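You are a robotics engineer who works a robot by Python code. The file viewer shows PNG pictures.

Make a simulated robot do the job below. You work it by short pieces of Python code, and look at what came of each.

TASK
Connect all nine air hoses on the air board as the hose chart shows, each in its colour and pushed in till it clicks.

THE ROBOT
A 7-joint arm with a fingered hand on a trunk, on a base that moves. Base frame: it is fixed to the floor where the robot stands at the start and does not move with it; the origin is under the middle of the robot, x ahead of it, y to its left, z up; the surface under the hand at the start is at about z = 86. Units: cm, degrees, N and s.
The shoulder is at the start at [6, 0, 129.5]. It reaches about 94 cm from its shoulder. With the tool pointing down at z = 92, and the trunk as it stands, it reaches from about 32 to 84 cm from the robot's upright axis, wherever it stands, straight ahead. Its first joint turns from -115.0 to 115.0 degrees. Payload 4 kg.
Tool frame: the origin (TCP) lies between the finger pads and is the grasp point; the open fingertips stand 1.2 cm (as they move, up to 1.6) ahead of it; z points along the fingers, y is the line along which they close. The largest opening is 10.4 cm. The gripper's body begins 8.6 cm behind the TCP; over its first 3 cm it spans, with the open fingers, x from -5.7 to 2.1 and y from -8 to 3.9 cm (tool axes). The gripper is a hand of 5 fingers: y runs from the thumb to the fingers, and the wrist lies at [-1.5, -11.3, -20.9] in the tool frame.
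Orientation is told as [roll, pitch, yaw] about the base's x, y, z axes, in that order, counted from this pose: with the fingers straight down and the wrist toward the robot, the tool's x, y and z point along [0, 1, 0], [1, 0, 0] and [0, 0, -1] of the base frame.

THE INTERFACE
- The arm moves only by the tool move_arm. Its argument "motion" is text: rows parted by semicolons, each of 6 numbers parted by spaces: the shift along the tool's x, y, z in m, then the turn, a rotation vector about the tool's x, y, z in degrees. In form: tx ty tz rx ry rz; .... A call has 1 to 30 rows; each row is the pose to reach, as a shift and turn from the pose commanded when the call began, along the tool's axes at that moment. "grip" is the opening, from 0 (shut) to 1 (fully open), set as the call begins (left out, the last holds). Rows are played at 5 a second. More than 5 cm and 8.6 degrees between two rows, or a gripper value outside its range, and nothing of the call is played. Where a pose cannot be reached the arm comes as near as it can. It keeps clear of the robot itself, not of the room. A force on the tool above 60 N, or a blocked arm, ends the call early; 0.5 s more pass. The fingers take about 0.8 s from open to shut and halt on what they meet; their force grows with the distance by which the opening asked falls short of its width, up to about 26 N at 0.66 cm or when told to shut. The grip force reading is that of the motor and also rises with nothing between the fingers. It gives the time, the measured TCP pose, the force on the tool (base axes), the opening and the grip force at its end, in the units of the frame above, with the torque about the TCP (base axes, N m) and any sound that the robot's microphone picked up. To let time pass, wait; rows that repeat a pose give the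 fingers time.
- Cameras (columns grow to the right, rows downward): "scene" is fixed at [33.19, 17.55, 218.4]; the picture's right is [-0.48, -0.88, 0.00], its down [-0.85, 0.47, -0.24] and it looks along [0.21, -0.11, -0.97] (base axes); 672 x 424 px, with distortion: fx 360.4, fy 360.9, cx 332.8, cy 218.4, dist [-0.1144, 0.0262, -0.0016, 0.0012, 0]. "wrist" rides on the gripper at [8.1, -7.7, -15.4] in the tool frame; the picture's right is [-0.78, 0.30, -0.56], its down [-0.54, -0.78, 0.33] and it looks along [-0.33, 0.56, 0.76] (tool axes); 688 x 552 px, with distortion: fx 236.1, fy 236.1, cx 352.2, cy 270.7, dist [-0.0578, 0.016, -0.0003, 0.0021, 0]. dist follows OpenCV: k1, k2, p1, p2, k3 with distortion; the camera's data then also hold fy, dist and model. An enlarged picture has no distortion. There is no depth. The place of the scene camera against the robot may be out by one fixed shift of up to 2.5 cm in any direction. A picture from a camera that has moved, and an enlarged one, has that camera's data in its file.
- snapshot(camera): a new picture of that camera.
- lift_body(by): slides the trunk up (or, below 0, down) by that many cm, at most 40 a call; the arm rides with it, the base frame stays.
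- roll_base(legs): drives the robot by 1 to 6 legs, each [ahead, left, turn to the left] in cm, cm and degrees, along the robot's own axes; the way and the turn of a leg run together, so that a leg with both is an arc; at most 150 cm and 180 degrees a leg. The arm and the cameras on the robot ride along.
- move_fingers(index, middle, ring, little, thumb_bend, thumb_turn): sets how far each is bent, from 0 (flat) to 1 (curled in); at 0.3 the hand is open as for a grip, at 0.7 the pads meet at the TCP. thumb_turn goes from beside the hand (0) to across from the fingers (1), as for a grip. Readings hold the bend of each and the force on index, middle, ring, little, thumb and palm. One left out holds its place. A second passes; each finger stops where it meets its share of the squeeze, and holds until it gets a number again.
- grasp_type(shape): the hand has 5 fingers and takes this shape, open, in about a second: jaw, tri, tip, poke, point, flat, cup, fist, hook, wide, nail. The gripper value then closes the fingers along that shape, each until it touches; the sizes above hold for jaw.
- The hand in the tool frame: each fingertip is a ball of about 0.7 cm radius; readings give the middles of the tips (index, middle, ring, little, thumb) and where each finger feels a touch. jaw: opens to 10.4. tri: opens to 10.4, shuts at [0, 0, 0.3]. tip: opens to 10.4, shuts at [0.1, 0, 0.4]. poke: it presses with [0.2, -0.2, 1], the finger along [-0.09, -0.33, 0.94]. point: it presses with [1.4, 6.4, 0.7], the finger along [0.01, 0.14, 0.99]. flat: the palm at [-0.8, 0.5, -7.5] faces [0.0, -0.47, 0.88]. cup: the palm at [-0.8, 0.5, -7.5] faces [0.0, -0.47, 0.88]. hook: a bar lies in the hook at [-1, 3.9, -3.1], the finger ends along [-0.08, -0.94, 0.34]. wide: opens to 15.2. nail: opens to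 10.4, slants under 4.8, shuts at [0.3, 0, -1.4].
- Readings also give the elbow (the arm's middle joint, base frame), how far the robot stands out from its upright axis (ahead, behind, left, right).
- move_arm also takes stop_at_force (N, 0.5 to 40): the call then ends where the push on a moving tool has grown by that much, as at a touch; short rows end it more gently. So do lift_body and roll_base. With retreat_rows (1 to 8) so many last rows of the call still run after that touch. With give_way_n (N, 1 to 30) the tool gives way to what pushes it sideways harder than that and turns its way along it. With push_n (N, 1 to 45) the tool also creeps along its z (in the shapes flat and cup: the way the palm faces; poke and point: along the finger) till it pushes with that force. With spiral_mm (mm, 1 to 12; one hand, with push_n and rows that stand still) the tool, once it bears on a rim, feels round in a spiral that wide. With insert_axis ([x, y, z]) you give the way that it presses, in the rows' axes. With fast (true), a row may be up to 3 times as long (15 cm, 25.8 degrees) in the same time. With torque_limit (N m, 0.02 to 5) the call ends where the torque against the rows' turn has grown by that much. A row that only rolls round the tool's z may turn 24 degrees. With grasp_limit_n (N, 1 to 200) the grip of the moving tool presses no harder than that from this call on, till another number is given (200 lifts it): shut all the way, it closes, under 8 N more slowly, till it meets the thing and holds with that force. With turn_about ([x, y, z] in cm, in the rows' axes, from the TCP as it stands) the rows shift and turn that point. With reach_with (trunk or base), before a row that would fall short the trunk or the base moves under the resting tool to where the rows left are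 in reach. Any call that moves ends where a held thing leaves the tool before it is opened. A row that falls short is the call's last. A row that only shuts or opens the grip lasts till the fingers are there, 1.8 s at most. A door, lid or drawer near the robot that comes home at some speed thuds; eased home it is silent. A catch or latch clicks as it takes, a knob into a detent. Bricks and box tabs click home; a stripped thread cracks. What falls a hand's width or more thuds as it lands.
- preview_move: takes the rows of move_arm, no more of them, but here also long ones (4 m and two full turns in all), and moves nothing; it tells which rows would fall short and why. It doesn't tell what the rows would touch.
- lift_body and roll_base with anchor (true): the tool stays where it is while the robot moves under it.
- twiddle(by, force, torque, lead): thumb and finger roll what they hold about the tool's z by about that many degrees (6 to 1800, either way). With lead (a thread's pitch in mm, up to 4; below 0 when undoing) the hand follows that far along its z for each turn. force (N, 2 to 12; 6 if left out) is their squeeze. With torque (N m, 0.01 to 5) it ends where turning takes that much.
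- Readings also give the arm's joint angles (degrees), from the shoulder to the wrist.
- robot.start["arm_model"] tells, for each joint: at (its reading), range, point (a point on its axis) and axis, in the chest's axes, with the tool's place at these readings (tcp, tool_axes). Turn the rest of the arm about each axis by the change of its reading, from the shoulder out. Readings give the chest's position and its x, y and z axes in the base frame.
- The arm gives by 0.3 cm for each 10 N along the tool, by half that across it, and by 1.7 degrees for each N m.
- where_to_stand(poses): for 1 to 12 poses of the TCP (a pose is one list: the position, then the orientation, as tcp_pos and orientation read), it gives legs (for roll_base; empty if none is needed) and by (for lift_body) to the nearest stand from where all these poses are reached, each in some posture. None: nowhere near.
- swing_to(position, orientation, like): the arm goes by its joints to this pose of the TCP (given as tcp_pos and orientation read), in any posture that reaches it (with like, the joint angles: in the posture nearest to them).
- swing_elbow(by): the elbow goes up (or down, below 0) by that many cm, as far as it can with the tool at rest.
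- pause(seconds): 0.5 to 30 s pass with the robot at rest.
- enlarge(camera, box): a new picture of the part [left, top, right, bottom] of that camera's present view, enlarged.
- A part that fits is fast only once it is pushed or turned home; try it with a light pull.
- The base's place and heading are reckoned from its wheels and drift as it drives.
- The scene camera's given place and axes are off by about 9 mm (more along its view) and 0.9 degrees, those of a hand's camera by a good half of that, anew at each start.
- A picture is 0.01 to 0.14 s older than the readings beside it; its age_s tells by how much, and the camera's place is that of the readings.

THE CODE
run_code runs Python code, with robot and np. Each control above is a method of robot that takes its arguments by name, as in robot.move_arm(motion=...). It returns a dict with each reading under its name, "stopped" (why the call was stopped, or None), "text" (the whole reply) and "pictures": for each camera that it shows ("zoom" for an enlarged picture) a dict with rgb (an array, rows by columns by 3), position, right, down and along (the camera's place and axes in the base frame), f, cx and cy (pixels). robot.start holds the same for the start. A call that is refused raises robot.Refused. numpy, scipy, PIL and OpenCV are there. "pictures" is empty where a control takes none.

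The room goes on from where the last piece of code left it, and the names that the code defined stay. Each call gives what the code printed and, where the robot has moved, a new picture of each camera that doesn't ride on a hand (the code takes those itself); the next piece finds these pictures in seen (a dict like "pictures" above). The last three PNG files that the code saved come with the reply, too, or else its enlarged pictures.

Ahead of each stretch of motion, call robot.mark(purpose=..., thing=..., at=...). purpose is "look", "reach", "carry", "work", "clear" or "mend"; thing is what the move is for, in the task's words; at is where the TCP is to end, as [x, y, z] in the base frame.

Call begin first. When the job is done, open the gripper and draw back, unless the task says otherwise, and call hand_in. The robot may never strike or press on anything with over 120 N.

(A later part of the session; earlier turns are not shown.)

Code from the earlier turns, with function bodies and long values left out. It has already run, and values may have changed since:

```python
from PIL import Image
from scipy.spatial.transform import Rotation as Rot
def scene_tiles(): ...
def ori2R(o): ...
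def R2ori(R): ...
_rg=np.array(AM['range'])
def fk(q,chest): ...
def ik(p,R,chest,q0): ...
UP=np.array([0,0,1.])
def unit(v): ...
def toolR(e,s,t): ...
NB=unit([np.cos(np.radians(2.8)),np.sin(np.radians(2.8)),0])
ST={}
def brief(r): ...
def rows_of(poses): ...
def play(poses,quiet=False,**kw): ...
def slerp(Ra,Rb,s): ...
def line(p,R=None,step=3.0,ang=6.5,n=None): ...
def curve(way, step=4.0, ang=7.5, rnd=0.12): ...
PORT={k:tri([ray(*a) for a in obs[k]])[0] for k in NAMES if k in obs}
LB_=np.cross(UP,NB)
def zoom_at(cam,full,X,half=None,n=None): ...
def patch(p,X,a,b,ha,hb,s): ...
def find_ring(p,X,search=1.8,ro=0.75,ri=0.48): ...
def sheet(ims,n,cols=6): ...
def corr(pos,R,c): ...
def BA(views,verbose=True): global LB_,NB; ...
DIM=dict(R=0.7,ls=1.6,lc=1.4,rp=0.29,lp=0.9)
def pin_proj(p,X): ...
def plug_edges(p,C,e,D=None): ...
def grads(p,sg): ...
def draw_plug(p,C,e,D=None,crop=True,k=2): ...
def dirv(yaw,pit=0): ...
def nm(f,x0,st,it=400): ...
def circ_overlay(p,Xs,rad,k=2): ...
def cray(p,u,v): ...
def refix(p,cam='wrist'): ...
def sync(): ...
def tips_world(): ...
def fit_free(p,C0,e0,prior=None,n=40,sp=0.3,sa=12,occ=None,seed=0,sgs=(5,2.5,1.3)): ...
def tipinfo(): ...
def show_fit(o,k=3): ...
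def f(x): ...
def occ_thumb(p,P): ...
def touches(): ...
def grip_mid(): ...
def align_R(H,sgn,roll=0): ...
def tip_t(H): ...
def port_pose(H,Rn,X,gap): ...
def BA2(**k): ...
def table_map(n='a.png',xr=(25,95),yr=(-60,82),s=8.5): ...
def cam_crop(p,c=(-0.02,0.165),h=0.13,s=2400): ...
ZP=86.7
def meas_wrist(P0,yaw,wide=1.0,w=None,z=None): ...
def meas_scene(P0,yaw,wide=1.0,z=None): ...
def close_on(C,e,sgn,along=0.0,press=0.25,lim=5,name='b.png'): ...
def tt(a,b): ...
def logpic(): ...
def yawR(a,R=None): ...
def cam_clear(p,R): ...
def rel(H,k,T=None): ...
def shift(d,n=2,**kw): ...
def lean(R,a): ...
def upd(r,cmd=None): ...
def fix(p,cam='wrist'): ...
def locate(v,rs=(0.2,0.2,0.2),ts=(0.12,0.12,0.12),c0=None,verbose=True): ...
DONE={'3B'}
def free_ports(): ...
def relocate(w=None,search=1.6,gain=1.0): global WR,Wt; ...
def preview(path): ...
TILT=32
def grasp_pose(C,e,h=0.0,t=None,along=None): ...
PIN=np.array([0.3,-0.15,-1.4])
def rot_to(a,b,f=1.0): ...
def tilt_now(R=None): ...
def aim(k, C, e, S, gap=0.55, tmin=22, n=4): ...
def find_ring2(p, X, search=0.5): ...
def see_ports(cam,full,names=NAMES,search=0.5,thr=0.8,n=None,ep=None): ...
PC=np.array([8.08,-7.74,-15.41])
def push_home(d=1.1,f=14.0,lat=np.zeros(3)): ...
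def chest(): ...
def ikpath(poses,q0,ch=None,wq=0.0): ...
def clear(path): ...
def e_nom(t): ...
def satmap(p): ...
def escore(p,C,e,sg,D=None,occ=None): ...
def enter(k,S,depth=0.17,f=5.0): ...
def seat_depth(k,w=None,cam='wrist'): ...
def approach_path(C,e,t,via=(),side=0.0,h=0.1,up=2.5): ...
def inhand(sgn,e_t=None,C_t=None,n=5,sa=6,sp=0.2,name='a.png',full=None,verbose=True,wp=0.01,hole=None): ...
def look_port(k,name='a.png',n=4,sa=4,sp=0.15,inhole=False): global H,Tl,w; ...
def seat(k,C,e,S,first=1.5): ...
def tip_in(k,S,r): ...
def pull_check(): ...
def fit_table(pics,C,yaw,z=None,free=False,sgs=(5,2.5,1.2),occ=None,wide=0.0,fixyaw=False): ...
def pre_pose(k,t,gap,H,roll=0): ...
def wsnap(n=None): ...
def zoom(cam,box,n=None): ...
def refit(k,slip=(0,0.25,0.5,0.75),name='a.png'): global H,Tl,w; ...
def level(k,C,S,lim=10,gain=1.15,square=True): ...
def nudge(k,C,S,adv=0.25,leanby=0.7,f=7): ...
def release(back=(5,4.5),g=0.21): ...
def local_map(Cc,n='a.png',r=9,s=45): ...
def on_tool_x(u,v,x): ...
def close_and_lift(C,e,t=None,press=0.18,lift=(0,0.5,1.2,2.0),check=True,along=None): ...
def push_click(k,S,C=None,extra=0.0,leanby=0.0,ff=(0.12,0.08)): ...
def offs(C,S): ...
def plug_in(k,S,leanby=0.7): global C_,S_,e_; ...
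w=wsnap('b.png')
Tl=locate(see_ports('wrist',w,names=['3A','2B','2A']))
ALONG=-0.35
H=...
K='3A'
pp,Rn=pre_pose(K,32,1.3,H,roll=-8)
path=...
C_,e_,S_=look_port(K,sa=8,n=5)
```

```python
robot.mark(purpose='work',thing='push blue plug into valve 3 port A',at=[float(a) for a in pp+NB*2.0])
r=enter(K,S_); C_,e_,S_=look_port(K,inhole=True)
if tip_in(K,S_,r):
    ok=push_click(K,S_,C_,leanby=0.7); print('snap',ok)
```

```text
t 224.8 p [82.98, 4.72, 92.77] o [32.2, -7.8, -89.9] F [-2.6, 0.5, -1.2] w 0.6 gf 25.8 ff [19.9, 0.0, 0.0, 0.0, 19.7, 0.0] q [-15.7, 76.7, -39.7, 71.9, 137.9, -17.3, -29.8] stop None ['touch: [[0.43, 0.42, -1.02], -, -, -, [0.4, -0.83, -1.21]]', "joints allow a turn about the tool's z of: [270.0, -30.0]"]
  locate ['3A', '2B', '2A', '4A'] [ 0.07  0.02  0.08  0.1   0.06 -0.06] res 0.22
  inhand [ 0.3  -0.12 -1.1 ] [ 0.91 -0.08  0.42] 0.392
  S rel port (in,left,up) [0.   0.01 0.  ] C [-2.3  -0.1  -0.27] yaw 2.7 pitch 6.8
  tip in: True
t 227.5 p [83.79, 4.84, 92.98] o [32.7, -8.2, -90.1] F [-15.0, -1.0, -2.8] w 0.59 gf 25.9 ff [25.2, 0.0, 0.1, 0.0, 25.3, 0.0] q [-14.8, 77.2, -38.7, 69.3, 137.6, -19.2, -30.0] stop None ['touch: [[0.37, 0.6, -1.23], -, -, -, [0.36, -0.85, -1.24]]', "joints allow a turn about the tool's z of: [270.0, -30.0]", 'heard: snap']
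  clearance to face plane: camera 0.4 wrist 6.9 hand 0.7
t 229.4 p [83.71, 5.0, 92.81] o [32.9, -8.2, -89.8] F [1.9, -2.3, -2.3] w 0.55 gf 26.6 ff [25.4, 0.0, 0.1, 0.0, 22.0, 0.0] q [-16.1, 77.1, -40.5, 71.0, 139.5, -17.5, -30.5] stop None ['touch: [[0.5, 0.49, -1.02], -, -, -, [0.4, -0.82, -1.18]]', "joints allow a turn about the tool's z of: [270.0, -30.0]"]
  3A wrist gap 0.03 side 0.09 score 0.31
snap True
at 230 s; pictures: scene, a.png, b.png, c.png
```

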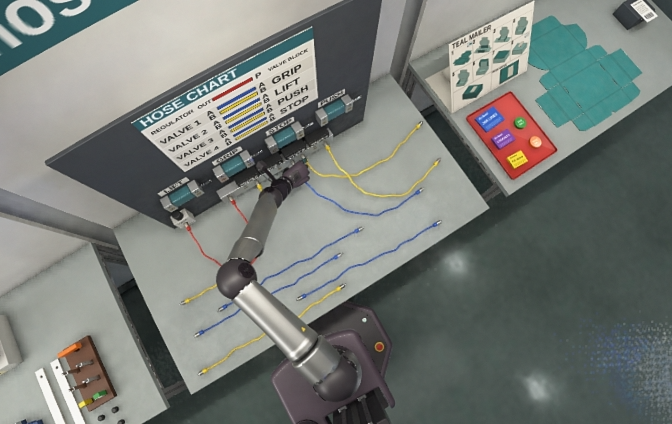

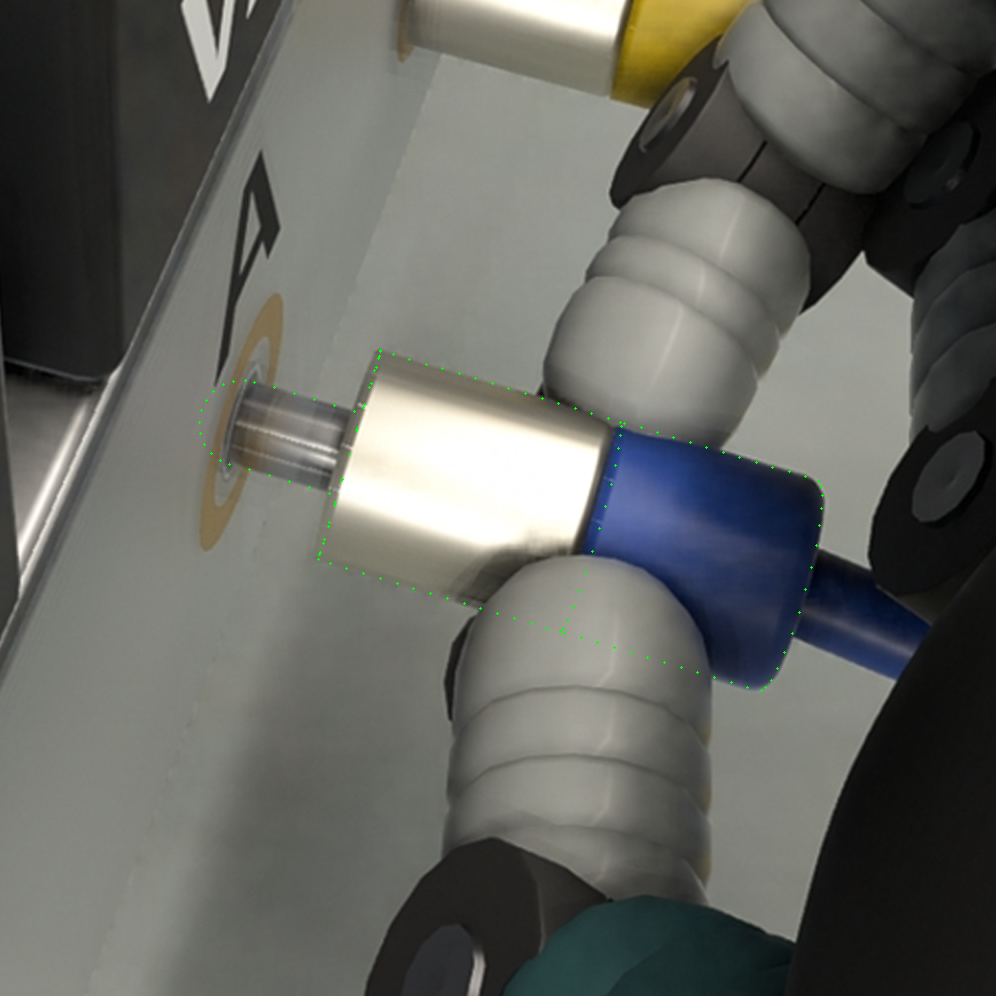

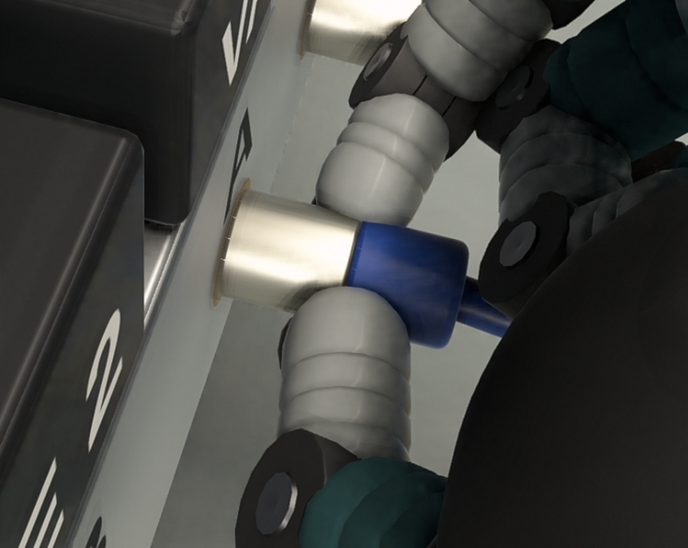

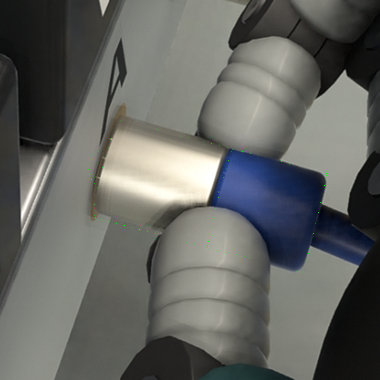

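```python
DONE.add(K)
w=wsnap(); z=fix(zoom_at('wrist',fix(w),PORT['2B']-NB*2.2-LB_*2,half=100))
im=draw_plug(z,PORT['2B']-NB*1.6,NB,crop=False,k=1); Image.fromarray(im).save('a.png')
scf=robot.snapshot(camera='scene')['pictures']['scene']
z=fix(zoom_at('scene',fix(scf,'scene'),PORT['3A']-NB*2,half=30),'scene')
im=draw_plug(z,PORT['2B']-NB*1.6,NB,crop=False,k=1); Image.fromarray(im).save('b.png')
```

```text
at 230 s; pictures: a.png, b.png
```

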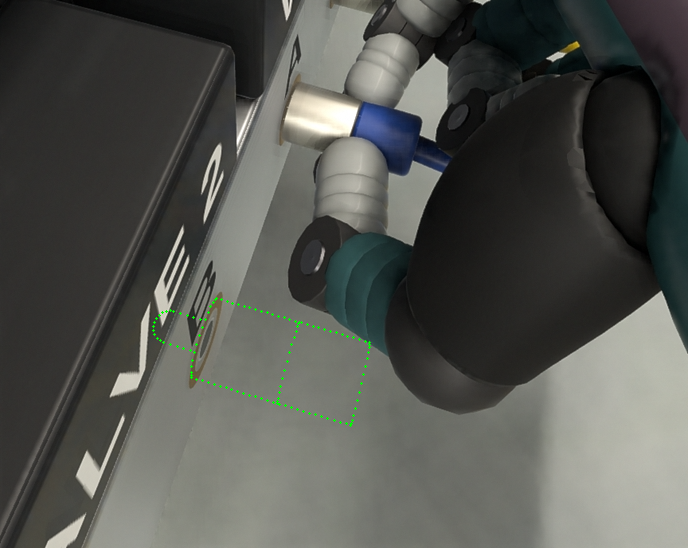

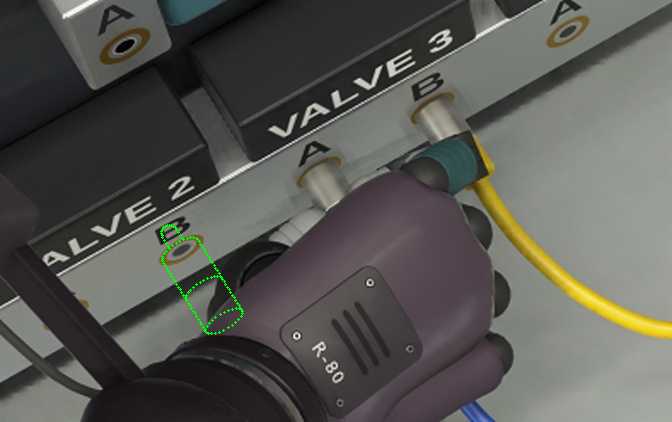

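```python
robot.mark(purpose='clear',thing='blue plug in valve 3 port A',at=[float(a) for a in ST['p']-NB*5+UP*4.5])
r=release(); scf=table_map()
o,z_=meas_scene([51.8,-5.0,ZP],-90,1.0); print(o); Image.fromarray(draw_plug(z_,*o[:2],k=1)).save('b.png')
```

```text
t 231.6 p [78.62, 5.29, 97.48] o [32.9, -8.2, -89.8] F [0.0, -0.2, -0.3] w 2.29 gf 0.1 ff [0.0, 0.0, 0.0, 0.0, 0.0, 0.0] q [-23.0, 69.3, -45.8, 86.1, 136.1, -11.5, -26.9] stop None ["joints allow a turn about the tool's z of: [270.0, -40.0]"]
(array([51.75, -4.51, 86.7 ]), array([-0.04, -1.  ,  0.  ]), np.float64(-92.08282439428), np.float64(0.5285125251025786))
at 232 s; pictures: scene, a.png, b.png
```

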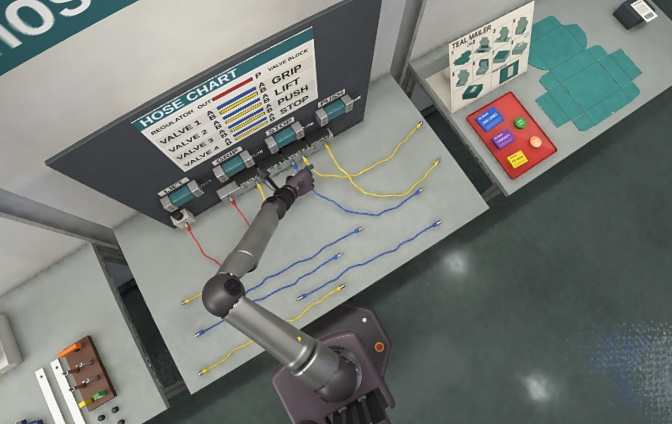

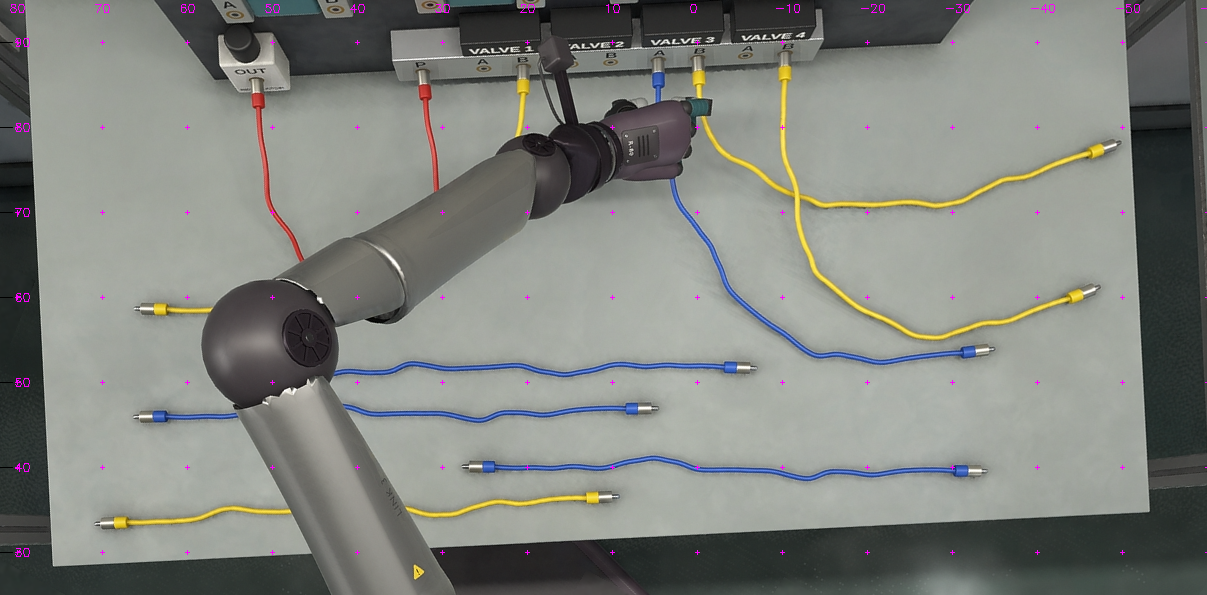

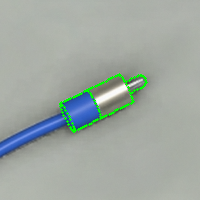

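```python
C,e=o[0],o[1]; TP=34
path=approach_path(C,e,TP,via=[((66,1,98),0.45)])
preview(path); clear(path)
qs=ikpath(path,ST['r']['joint angles']); print([np.round(q) for q,_ in qs][::4],np.round(qs[-1][0]),qs[-1][1])
print(_rg)
for P0,yaw in (([36.6,11.8,ZP],-90),([47,7.3,ZP],-90),([40,25.5,ZP],90)):
    pth=approach_path(np.array(P0),dirv(yaw),TP,via=[((60,10,98),0.45)]); preview(pth)
    qs=ikpath(pth,ST['r']['joint angles']); print(P0,np.round(qs[-1][0]),qs[-1][1])
```

```text
15 ['every row is in reach']
  clearance to face plane: camera 6.3 wrist 12.5 hand 6.6
[array([-23.,  69., -46.,  87., 137., -13., -26.]), array([-22.,  66., -41.,  89., 149., -34., -20.]), array([-16.,  68., -38.,  88., 162., -50., -11.]), array([  1.,  70., -26.,  83., 164., -60.,   5.])] [  5.  76. -23.  78. 164. -61.   8.] 6.883017034697577e-05
[[-112.  112.]
 [ -18.  155.]
 [-147.  147.]
 [   2.  152.]
 [-164.  164.]
 [-115.  115.]
 [-172.  172.]]
15 ['every row is in reach']
[36.6, 11.8, 86.7] [-14.  67. -15. 115. 164. -42.  30.] 4.9728241632069106e-05
15 ['every row is in reach']
[47, 7.3, 86.7] [ -8.  70. -18.  96. 164. -56.  21.] 4.918039784640844e-05
15 ["would fall short: row 12, 13, 14, 15 (row 12: the arm would meet the robot's body; short by 1.0 cm and 2.0 degrees; the last pose is in reach with the trunk moved by 5.0 cm; with reach_with the robot looks for a place from which the rows are in reach)"]
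[40, 25.5, 86.7] [ -24.  100.  -42.  135.  149.  113. -114.] 6.968903322859867e-05
at 232 s; pictures: scene
```

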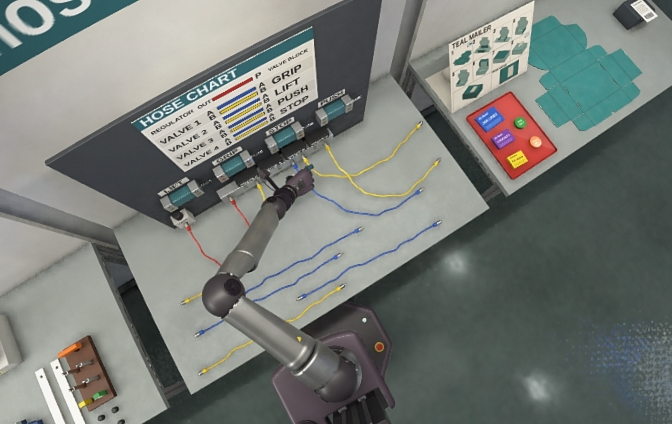

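```python
path=approach_path(C,e,TP,via=[((66,1,98),0.45)])
robot.mark(purpose='reach',thing='blue hose plug (second blue hose)',at=[float(a) for a in path[-1][0]])
r=play(path,grip=0.22)
err=np.linalg.norm(ST['p']-path[-1][0]); print('err',err)
if r['stopped'] is None and err<0.6:
    r=close_and_lift(C,e,t=TP,check=True); H=inhand(1,e_nom(TP)); print(H['C'],H['e'],H['s'])
```

```text
t 235.6 p [51.82, -4.5, 85.7] o [33.6, 0.1, 178.0] F [-0.6, -1.3, 0.8] w 2.29 gf 0.0 ff [0.0, 0.0, 0.0, 0.1, 0.0, 0.0] q [16.5, 72.3, -4.6, 78.4, 144.1, -66.7, 20.2] stop None ["joints allow a turn about the tool's z of: [160.0, -360.0]"]
err 0.2172291579282123
  seen [51.49 -4.32 86.7 ] -93.1 0.54 expected [51.75 -4.51 86.7 ] -92.1
t 239.5 p [51.58, -4.58, 85.48] o [34.1, 0.2, 178.1] F [0.2, 1.2, 5.0] w 0.87 gf 5.9 ff [7.0, 0.0, 0.6, 0.3, 7.0, 0.0] q [16.4, 72.5, -4.9, 78.8, 143.8, -66.1, 20.8] stop None ['mean force: [-0.03, 1.3, 5.19]', 'touch: [[0.37, 0.63, -1.38], -, [-3.4, 1.81, -2.88], -, [0.22, -0.86, -1.39]]', "joints allow a turn about the tool's z of: [160.0, -360.0]"]
  tips tool [0.33, 0.98, -1.36] [0.26, -1.29, -1.62] world [50.38 -4.03 86.79] [52.65 -3.91 86.97] gap 2.29 bend [0.74, 0.99, 1.0, 1.0, 0.5, 1.0]
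t 240.9 p [51.64, -4.67, 87.31] o [34.3, 0.2, 178.0] F [-0.4, -0.7, 0.3] w 0.65 gf 12.1 ff [10.7, 0.1, 0.1, 0.0, 10.4, 0.0] q [16.5, 69.7, -4.7, 80.5, 143.6, -66.9, 20.4] stop None ['touch: [[0.53, 0.53, -1.25], -, -, -, [0.42, -0.81, -1.21]]', "joints allow a turn about the tool's z of: [160.0, -360.0]"]
  tips tool [0.46, 1.04, -1.24] [0.2, -1.34, -1.49] world [50.37 -4.29 88.59] [52.76 -4.02 88.66] gap 2.41 bend [0.75, 1.0, 1.0, 1.0, 0.5, 1.0]
  C [51.55 -4.62 88.62] yaw -87.7 pitch 2.2 score 0.353 tool [ 0.72 -0.23 -1.03] [ 0.84 -0.08  0.53]
[ 0.72 -0.23 -1.03] [ 0.84 -0.08  0.53] 0.3531480324402745
at 241 s; pictures: scene, c.png, a.png
```

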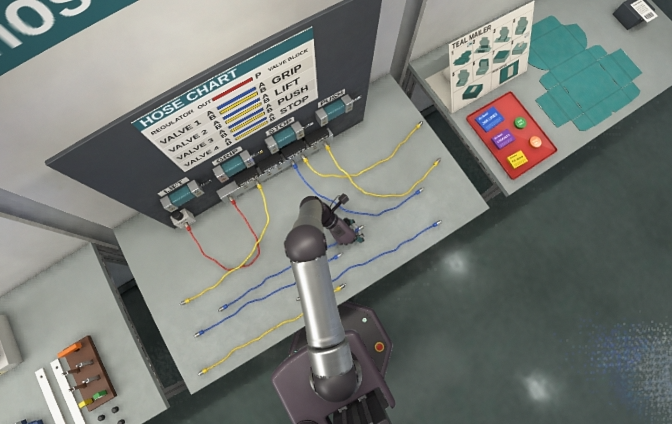

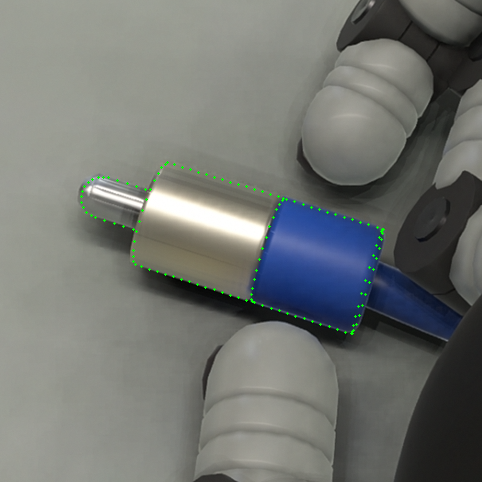

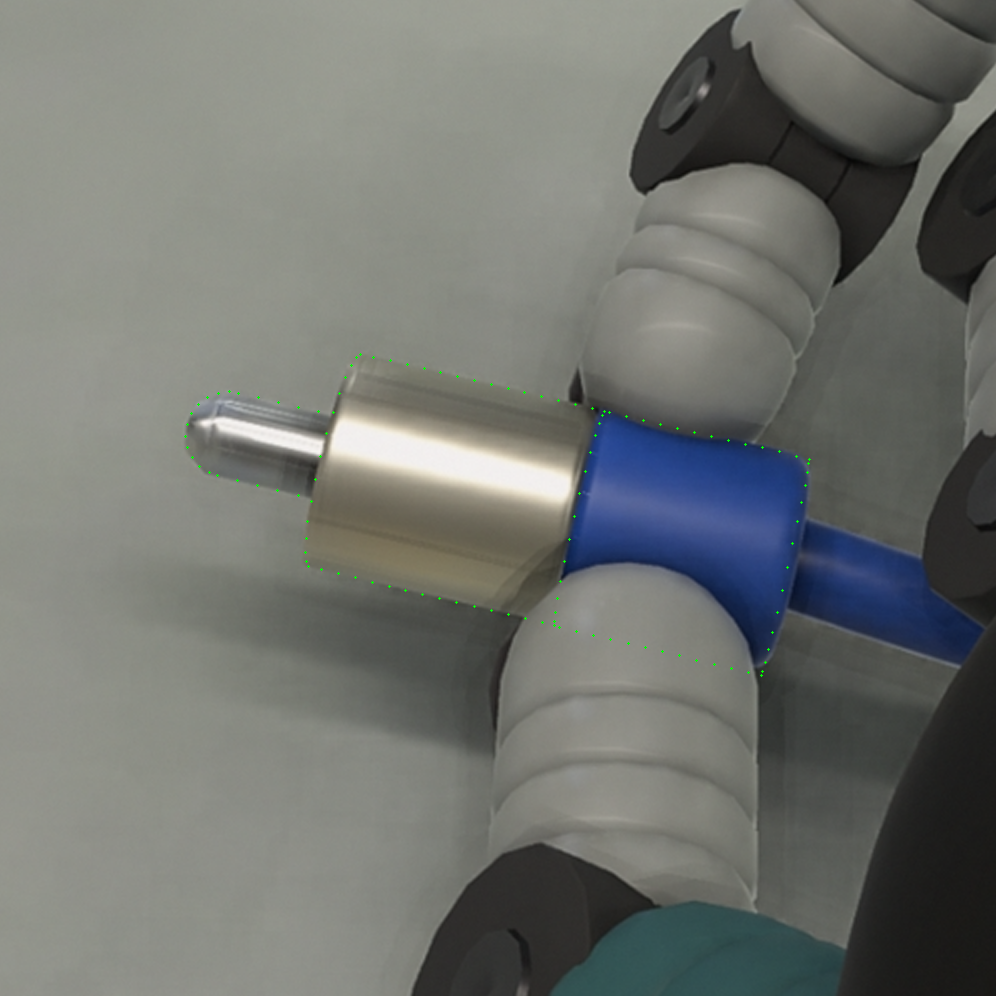

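```python
K='1A'
pp,Rn=pre_pose(K,31,1.3,H,roll=-8); sync(); R0=ST['cR']
path=curve([(np.array([56,-2,93.]),slerp(R0,Rn,0.3)),(np.array([67,19,97.]),slerp(R0,Rn,0.85)),(pp-NB*4+UP*1.0,Rn),(pp,Rn)],step=3.4,ang=6.5)
print(pp,R2ori(Rn))
if preview(path) and clear(path)>0.5:
    robot.mark(purpose='carry',thing='blue hose plug to valve 1 port A',at=[float(a) for a in pp])
    r=play(path); C_,e_,S_=look_port(K,sa=8,n=5)
    Image.fromarray(w['rgb']).save('b.png')
```

```text
[80.12 24.07 92.97] [ 3.    8.06 90.55]
18 ['every row is in reach']
  clearance to face plane: camera 2.6 wrist 8.9 hand 3.3
t 245.1 p [80.67, 24.04, 93.0] o [31.6, -8.0, -91.8] F [0.5, 0.0, -0.1] w 0.59 gf 11.8 ff [10.3, 0.0, 0.0, 0.0, 10.6, 0.0] q [-13.1, 67.3, 1.2, 73.7, 103.4, -53.9, -8.7] stop None ['touch: [[0.37, 0.48, -1.08], -, -, -, [0.43, -0.85, -1.2]]', "joints allow a turn about the tool's z of: [240.0, -360.0]"]
  locate ['1A', '2A', '2B'] [-0.09 -0.01  0.1   0.07  0.05  0.08] res 0.21
  inhand [ 0.82 -0.2  -0.99] [0.92 0.09 0.38] 0.466
  S rel port (in,left,up) [-0.84 -0.35  0.56] C [-3.1  -0.03  0.18] yaw -7.9 pitch 9.4
at 245 s; pictures: scene, a.png, b.png
```

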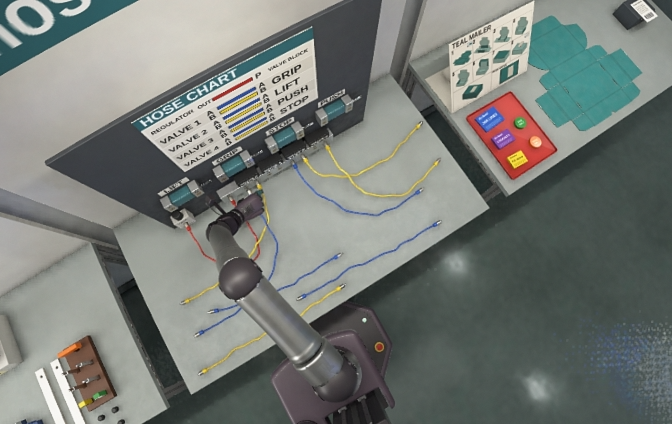

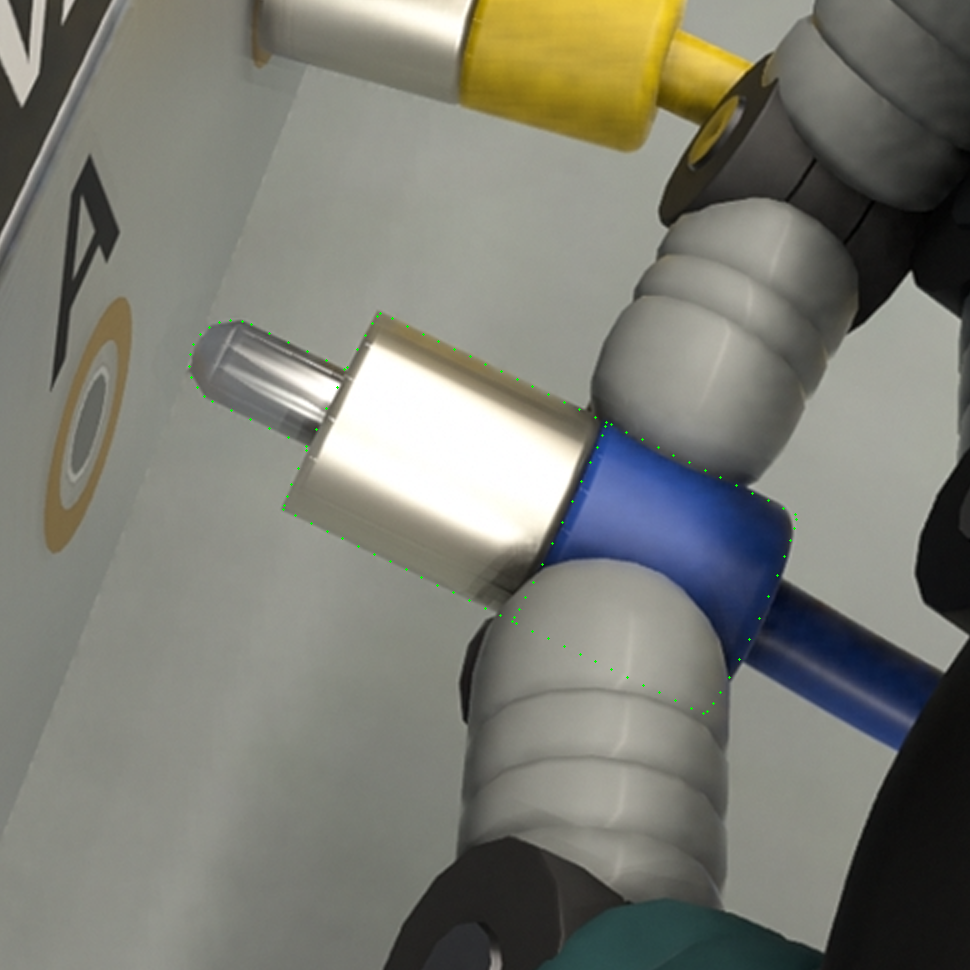

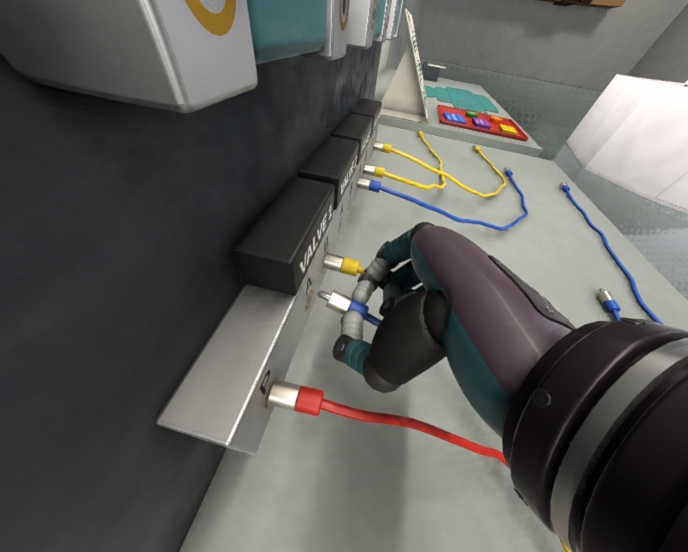

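```python
def aim_pose(k,S,dyaw,dpit,gap):
    Q=Rot.from_rotvec(UP*np.radians(dyaw)).as_matrix()@Rot.from_rotvec(LB_*np.radians(dpit)).as_matrix()   # +dpit: tip down
    pt=Tl[0]@ST['p']+Tl[1]
    return (PORT[k]-NB*gap)-Q@(S-pt)-(pt-ST['p']),Q@ST['R'],Q
for dy,dp in((5,3),(6,5),(7,6),(8,7),(8,9)):
    p,R,Q=aim_pose(K,S_,dy,dp,-0.72); ee=Q@e_; print(dy,dp,'tilt %.1f'%tilt_now(R),'yaw %.1f pitch %.1f'%(np.degrees(np.arctan2(ee@LB_,ee@NB)),np.degrees(np.arcsin(ee[2]))),'cam',p+R@PC); clear([(p,R)])
print({k:PORT[k] for k in('GA','GB','LB')})
```

```text
5 3 tilt 28.5 yaw -2.9 pitch 6.4 cam [ 81.07  34.36 108.76]
  clearance to face plane: camera 0.6 wrist 7.4 hand 1.5
6 5 tilt 26.7 yaw -1.8 pitch 4.5 cam [ 81.4   34.38 108.82]
  clearance to face plane: camera 0.2 wrist 7.1 hand 1.4
7 6 tilt 25.8 yaw -0.8 pitch 3.5 cam [ 81.49  34.37 108.85]
  clearance to face plane: camera 0.1 wrist 7.1 hand 1.3
8 7 tilt 24.9 yaw 0.2 pitch 2.5 cam [ 81.57  34.36 108.87]
  clearance to face plane: camera 0.0 wrist 7.0 hand 1.2
8 9 tilt 23.0 yaw 0.2 pitch 0.5 cam [ 82.08  34.46 108.89]
  clearance to face plane: camera -0.5 wrist 6.5 hand 1.2
{'GA': array([ 83.63,  28.84, 109.59]), 'GB': array([ 84.12,  19.07, 109.59]), 'LB': array([ 83.17,  38.01, 109.59])}
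at 245 s; pictures: none, as the robot has not moved
```

```python
p,R,Q=aim_pose(K,S_,7,6,0.65); sync()
robot.mark(purpose='work',thing='push blue plug into valve 1 port A',at=[float(a) for a in p+NB*1.4])
r=play(line(p,R,n=3)); C_,e_,S_=look_port(K)
```

```text
t 247.2 p [80.73, 23.93, 92.82] o [25.7, -8.2, -83.7] F [-0.5, 0.2, -0.5] w 0.58 gf 11.9 ff [9.9, 0.0, 0.1, 0.0, 10.2, 0.1] q [-11.5, 65.5, 1.4, 75.4, 102.9, -49.7, -17.9] stop None ['touch: [[0.33, 0.52, -1.08], -, -, -, [0.28, -0.73, -1.21]]', "joints allow a turn about the tool's z of: [250.0, -360.0]"]
  locate ['1A', '2A', '2B'] [-0.05  0.01  0.16  0.12 -0.02 -0.01] res 0.43
  inhand [ 0.78 -0.2  -0.96] [0.92 0.06 0.38] 0.454
  S rel port (in,left,up) [-0.76 -0.12  0.03] C [-3.07 -0.13 -0.12] yaw 0.3 pitch 3.7
at 247 s; pictures: scene, a.png
```

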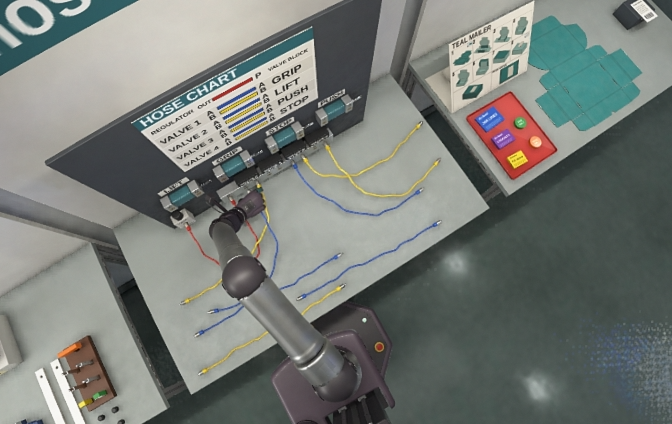

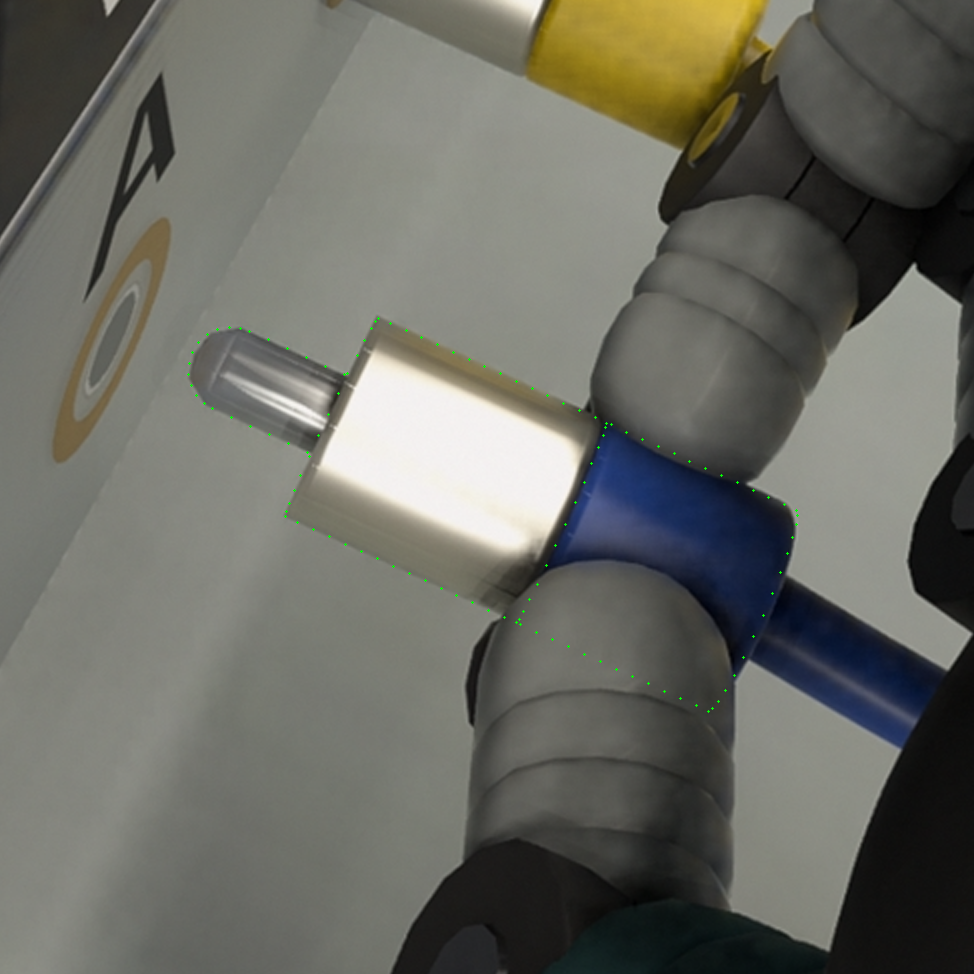

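```python
r=enter(K,S_); C_,e_,S_=look_port(K,inhole=True)
if tip_in(K,S_,r) and offs(C_,S_)<0.36:
    ok=push_click(K,S_,C_,leanby=1.0); print('snap',ok)
```

```text
t 248.8 p [81.31, 24.01, 92.49] o [25.5, -8.2, -83.8] F [-0.6, -0.6, -0.2] w 0.63 gf 11.4 ff [11.0, 0.0, 0.0, 0.0, 10.9, 0.0] q [-11.2, 66.6, 1.9, 73.3, 103.5, -50.2, -19.2] stop None ['touch: [[0.26, 0.57, -1.18], -, -, -, [0.29, -0.81, -1.29]]', "joints allow a turn about the tool's z of: [250.0, -360.0]"]
  locate ['1A', '2A', '2B'] [ 0.03 -0.    0.02 -0.01 -0.01  0.03] res 0.37
  inhand [ 0.74 -0.21 -1.01] [0.94 0.05 0.34] 0.411
  S rel port (in,left,up) [-0.1   0.01 -0.01] C [-2.4  -0.03 -0.26] yaw 1.1 pitch 6.2
  tip in: False
at 249 s; pictures: scene, a.png
```

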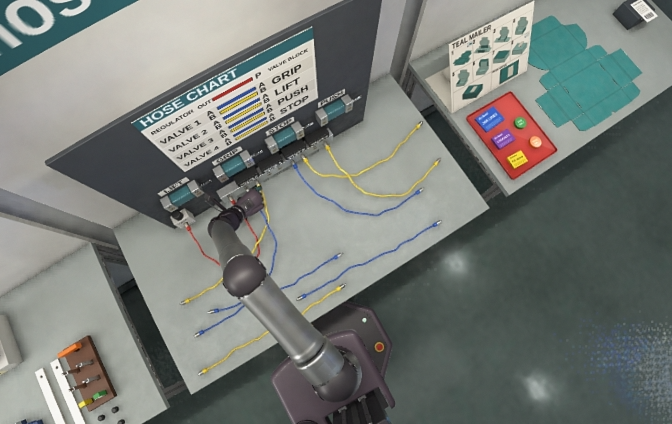

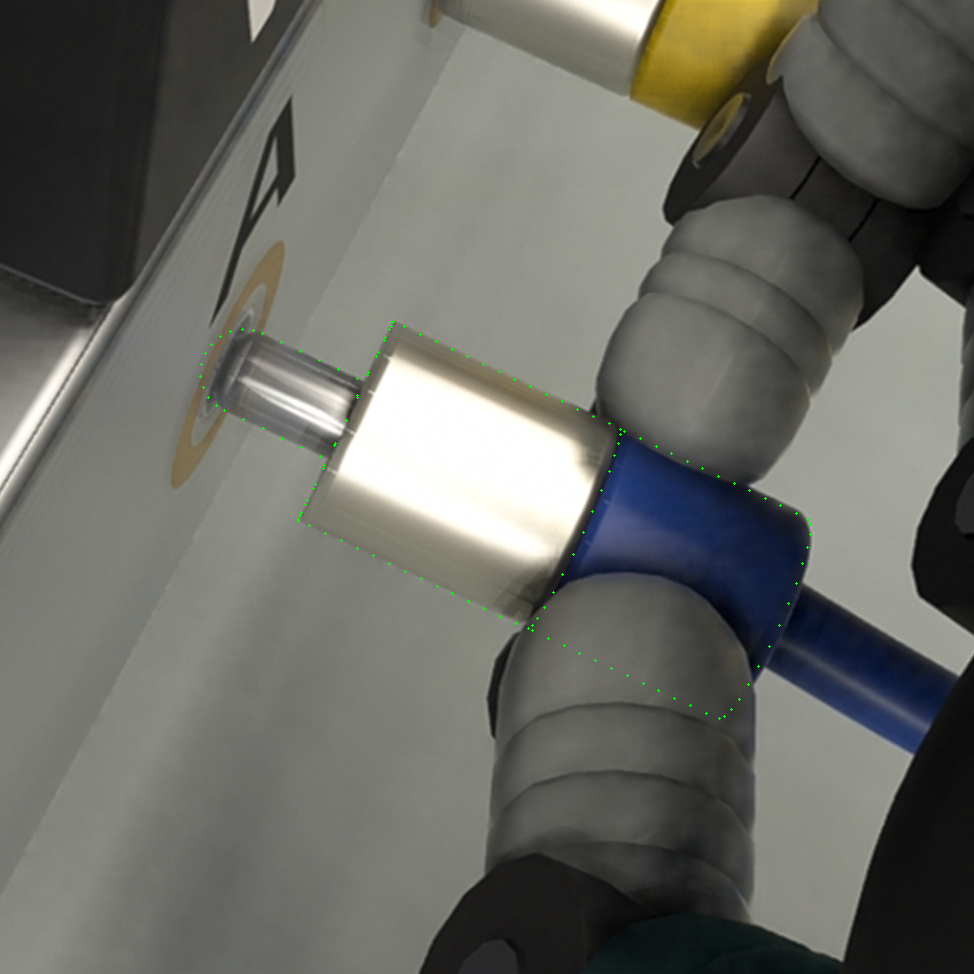

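```python
print('cmd-meas',ST['cp']-ST['p'])
def push_click(k,S,C=None,extra=0.0,leanby=0.0,ff=(0.12,0.08)):
    F=-np.array(ST['r']['contact_force'])@NB; d0=(S-PORT[k])@NB; d=(0.72-d0)+0.15+0.05*(16-F)+extra
    p0=ST['cp'].copy(); R0_=ST['cR'].copy(); piv=grip_mid(); pw=p0+R0_@piv; n=int(np.ceil(d/0.17)); ps=[]
    yl=-unit(R0_[:,1]-NB*(R0_[:,1]@NB)); ul=np.cross(NB,yl); lat0=np.zeros(3)
    if C is not None: off=C-S; lat0=-(off-NB*(off@NB))
    i0=max(0,-d0+0.03)/(d/n)
    for i in range(1,n+1):
        j=max(0,i-i0); m=n-i0
        R=lean(R0_,leanby*min(1,max(0,2*j/m-0.7))); ps.append((pw+NB*d*i/n+lat0*min(1,j/2)+(yl*ff[0]+ul*ff[1])*min(1,1.4*j/m)-R@piv,R))
    r=play(ps,grip=0.0,grasp_limit_n=200,stop_at_force=max(8,21-F)); snap='snap' in r['text']
    F=-np.array(r['contact_force'])@NB
    if not snap and F<15 and not r['stopped']:
        r=push_home(0.3,8); snap='snap' in r['text']
    w=wsnap(); zoom_at('wrist',fix(w),PORT[k]-NB*1.5,n='b.png'); clear([(ST['p'],ST['R'])])
    if snap:
        r=pull_check(); w=wsnap(); Image.fromarray(seat_depth(k,w)).save('c.png')
    return snap
ok=push_click(K,S_,C_,leanby=1.0); print('snap',ok)
```

```text
cmd-meas [0.07 0.05 0.19]
t 251.7 p [82.63, 24.19, 92.85] o [26.0, -8.3, -83.9] F [-15.6, -3.0, -0.8] w 0.58 gf 26.0 ff [25.9, 0.0, 0.1, 0.1, 24.8, 0.0] q [-10.7, 67.9, 2.5, 69.9, 104.2, -51.0, -21.4] stop None ['touch: [[0.3, 0.5, -0.95], -, -, -, [0.02, -0.71, -1.11]]', "joints allow a turn about the tool's z of: [250.0, -360.0]", 'heard: snap']
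  clearance to face plane: camera -0.2 wrist 6.7 hand 0.9
t 253.1 p [82.39, 24.27, 93.01] o [26.5, -8.6, -84.0] F [4.4, -3.4, -1.8] w 0.53 gf 26.5 ff [23.6, 0.0, 0.0, 0.0, 21.9, 0.0] q [-11.3, 67.1, 2.1, 71.6, 103.3, -50.9, -19.4] stop None ['touch: [[0.48, 0.65, -0.88], -, -, -, [0.1, -0.73, -1.1]]', "joints allow a turn about the tool's z of: [250.0, -360.0]"]
  1A wrist gap 0.06 side 0.16 score 0.30
snap True
at 253 s; pictures: scene, b.png, c.png
```

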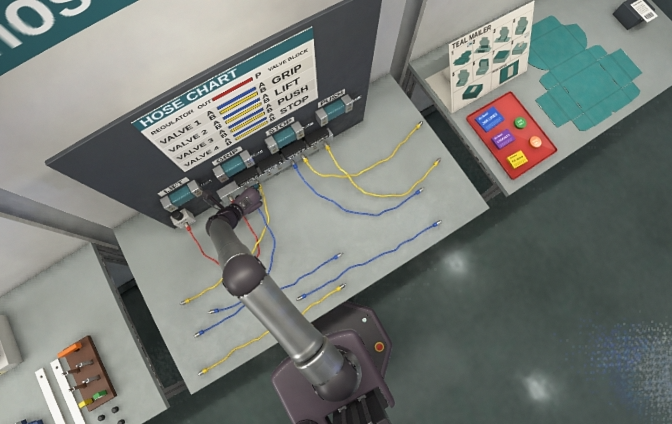

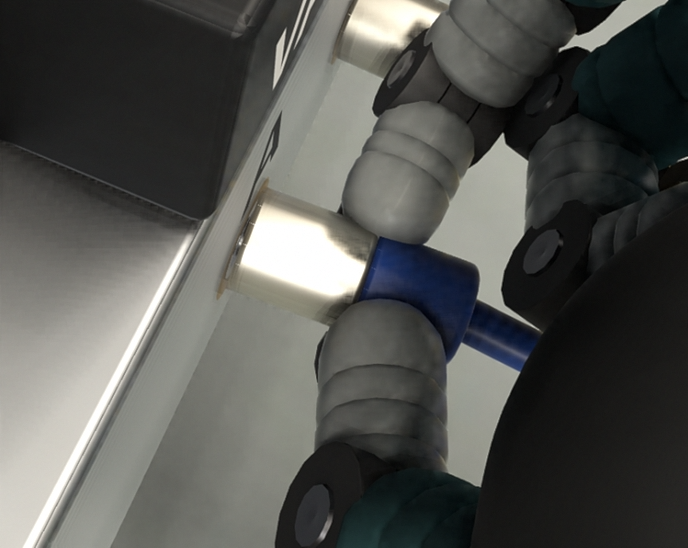

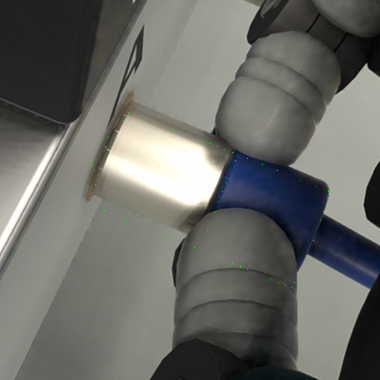

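```python
DONE.add(K)
robot.mark(purpose='clear',thing='blue plug in valve 1 port A',at=[float(a) for a in ST['p']-NB*5+UP*4.5])
r=release(); scf=table_map()
o,z_=meas_scene([36.6,11.4,ZP],-90,1.0); print(o); Image.fromarray(draw_plug(z_,*o[:2],k=1)).save('c.png'); local_map(o[0],n='b.png')
ROLL=0
def grasp_pose(C,e,h=0.0,t=None,along=None):
    Rg=Rot.from_rotvec(unit(e)*np.radians(ROLL)).as_matrix()@toolR(e,1,TILT if t is None else t); return C+e*(ALONG if along is None else along)+UP*(0.25+h)-Rg@PIN,Rg
```

```text
t 255.1 p [77.41, 24.58, 97.43] o [26.7, -8.6, -84.0] F [0.1, -0.4, 0.1] w 2.15 gf 0.1 ff [0.0, 0.0, 0.0, 0.1, 0.1, 0.0] q [-12.6, 56.5, 2.0, 85.9, 101.4, -50.8, -14.4] stop None ["joints allow a turn about the tool's z of: [250.0, -360.0]"]
(array([36.49, 11.7 , 86.7 ]), array([ 0.05, -1.  ,  0.  ]), np.float64(-87.00772745704822), np.float64(0.5267837575482033))
at 255 s; pictures: scene, a.png, c.png, b.png
```

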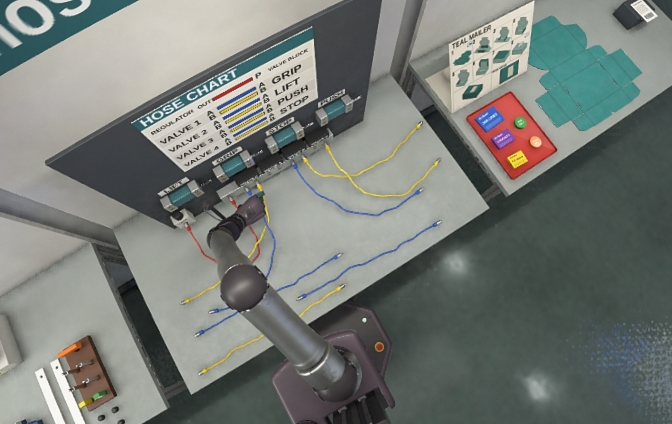

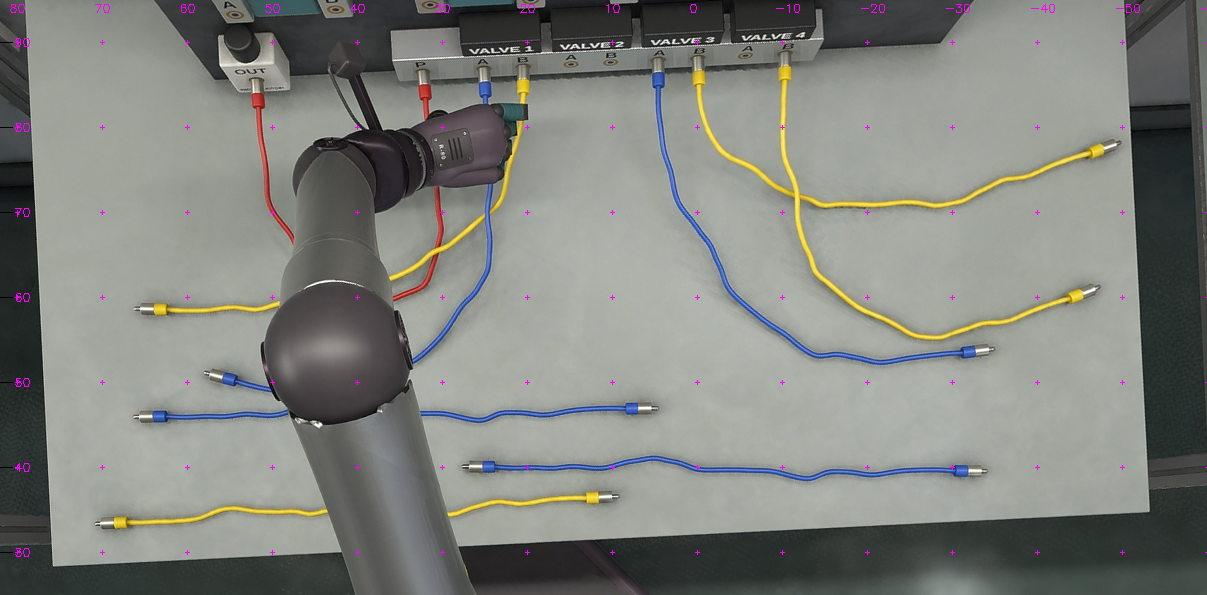

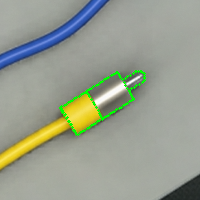

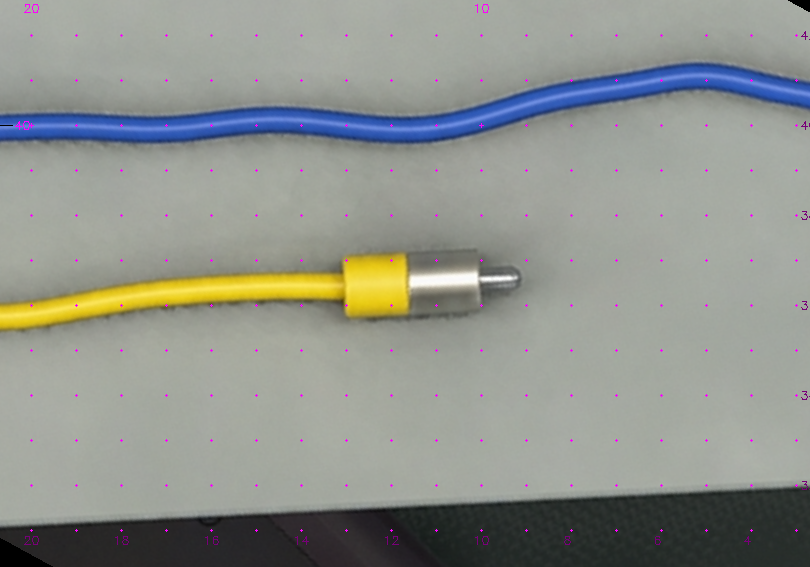

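```python
C,e=o[0]+[-0.3,0.2,0],o[1]; TP=32; ROLL=6
path=approach_path(C,e,TP,via=[((58,18,99),0.5)],h=0.15)
if preview(path):
    robot.mark(purpose='reach',thing='yellow hose plug (fourth yellow hose)',at=[float(a) for a in path[-1][0]])
    r=play(path,grip=0.22,)
    err=np.linalg.norm(ST['p']-path[-1][0]); print('err',err); tipinfo()
    w=wsnap(); zoom_at('wrist',fix(w),C,half=90,n='b.png')
    if r['stopped'] is None and err<0.6 and abs(r['contact_force'][2])<4:
        r=close_and_lift(C,e,t=TP,press=0.12,check=True); H=inhand(1,e_nom(TP)); print(H['C'],H['e'],H['s'])
```

```text
15 ['would fall short: row 10, 11, 12, 13, 14, 15 (row 10: joint 4 at its end (1 is at the shoulder); short by 3.9 cm and 6.0 degrees; no clear posture reaches the last pose from here; it does with the base 30.0 cm ahead and 0.0 to the left; with reach_with the robot looks for a place from which the rows are in reach)']
at 255 s; pictures: scene
```

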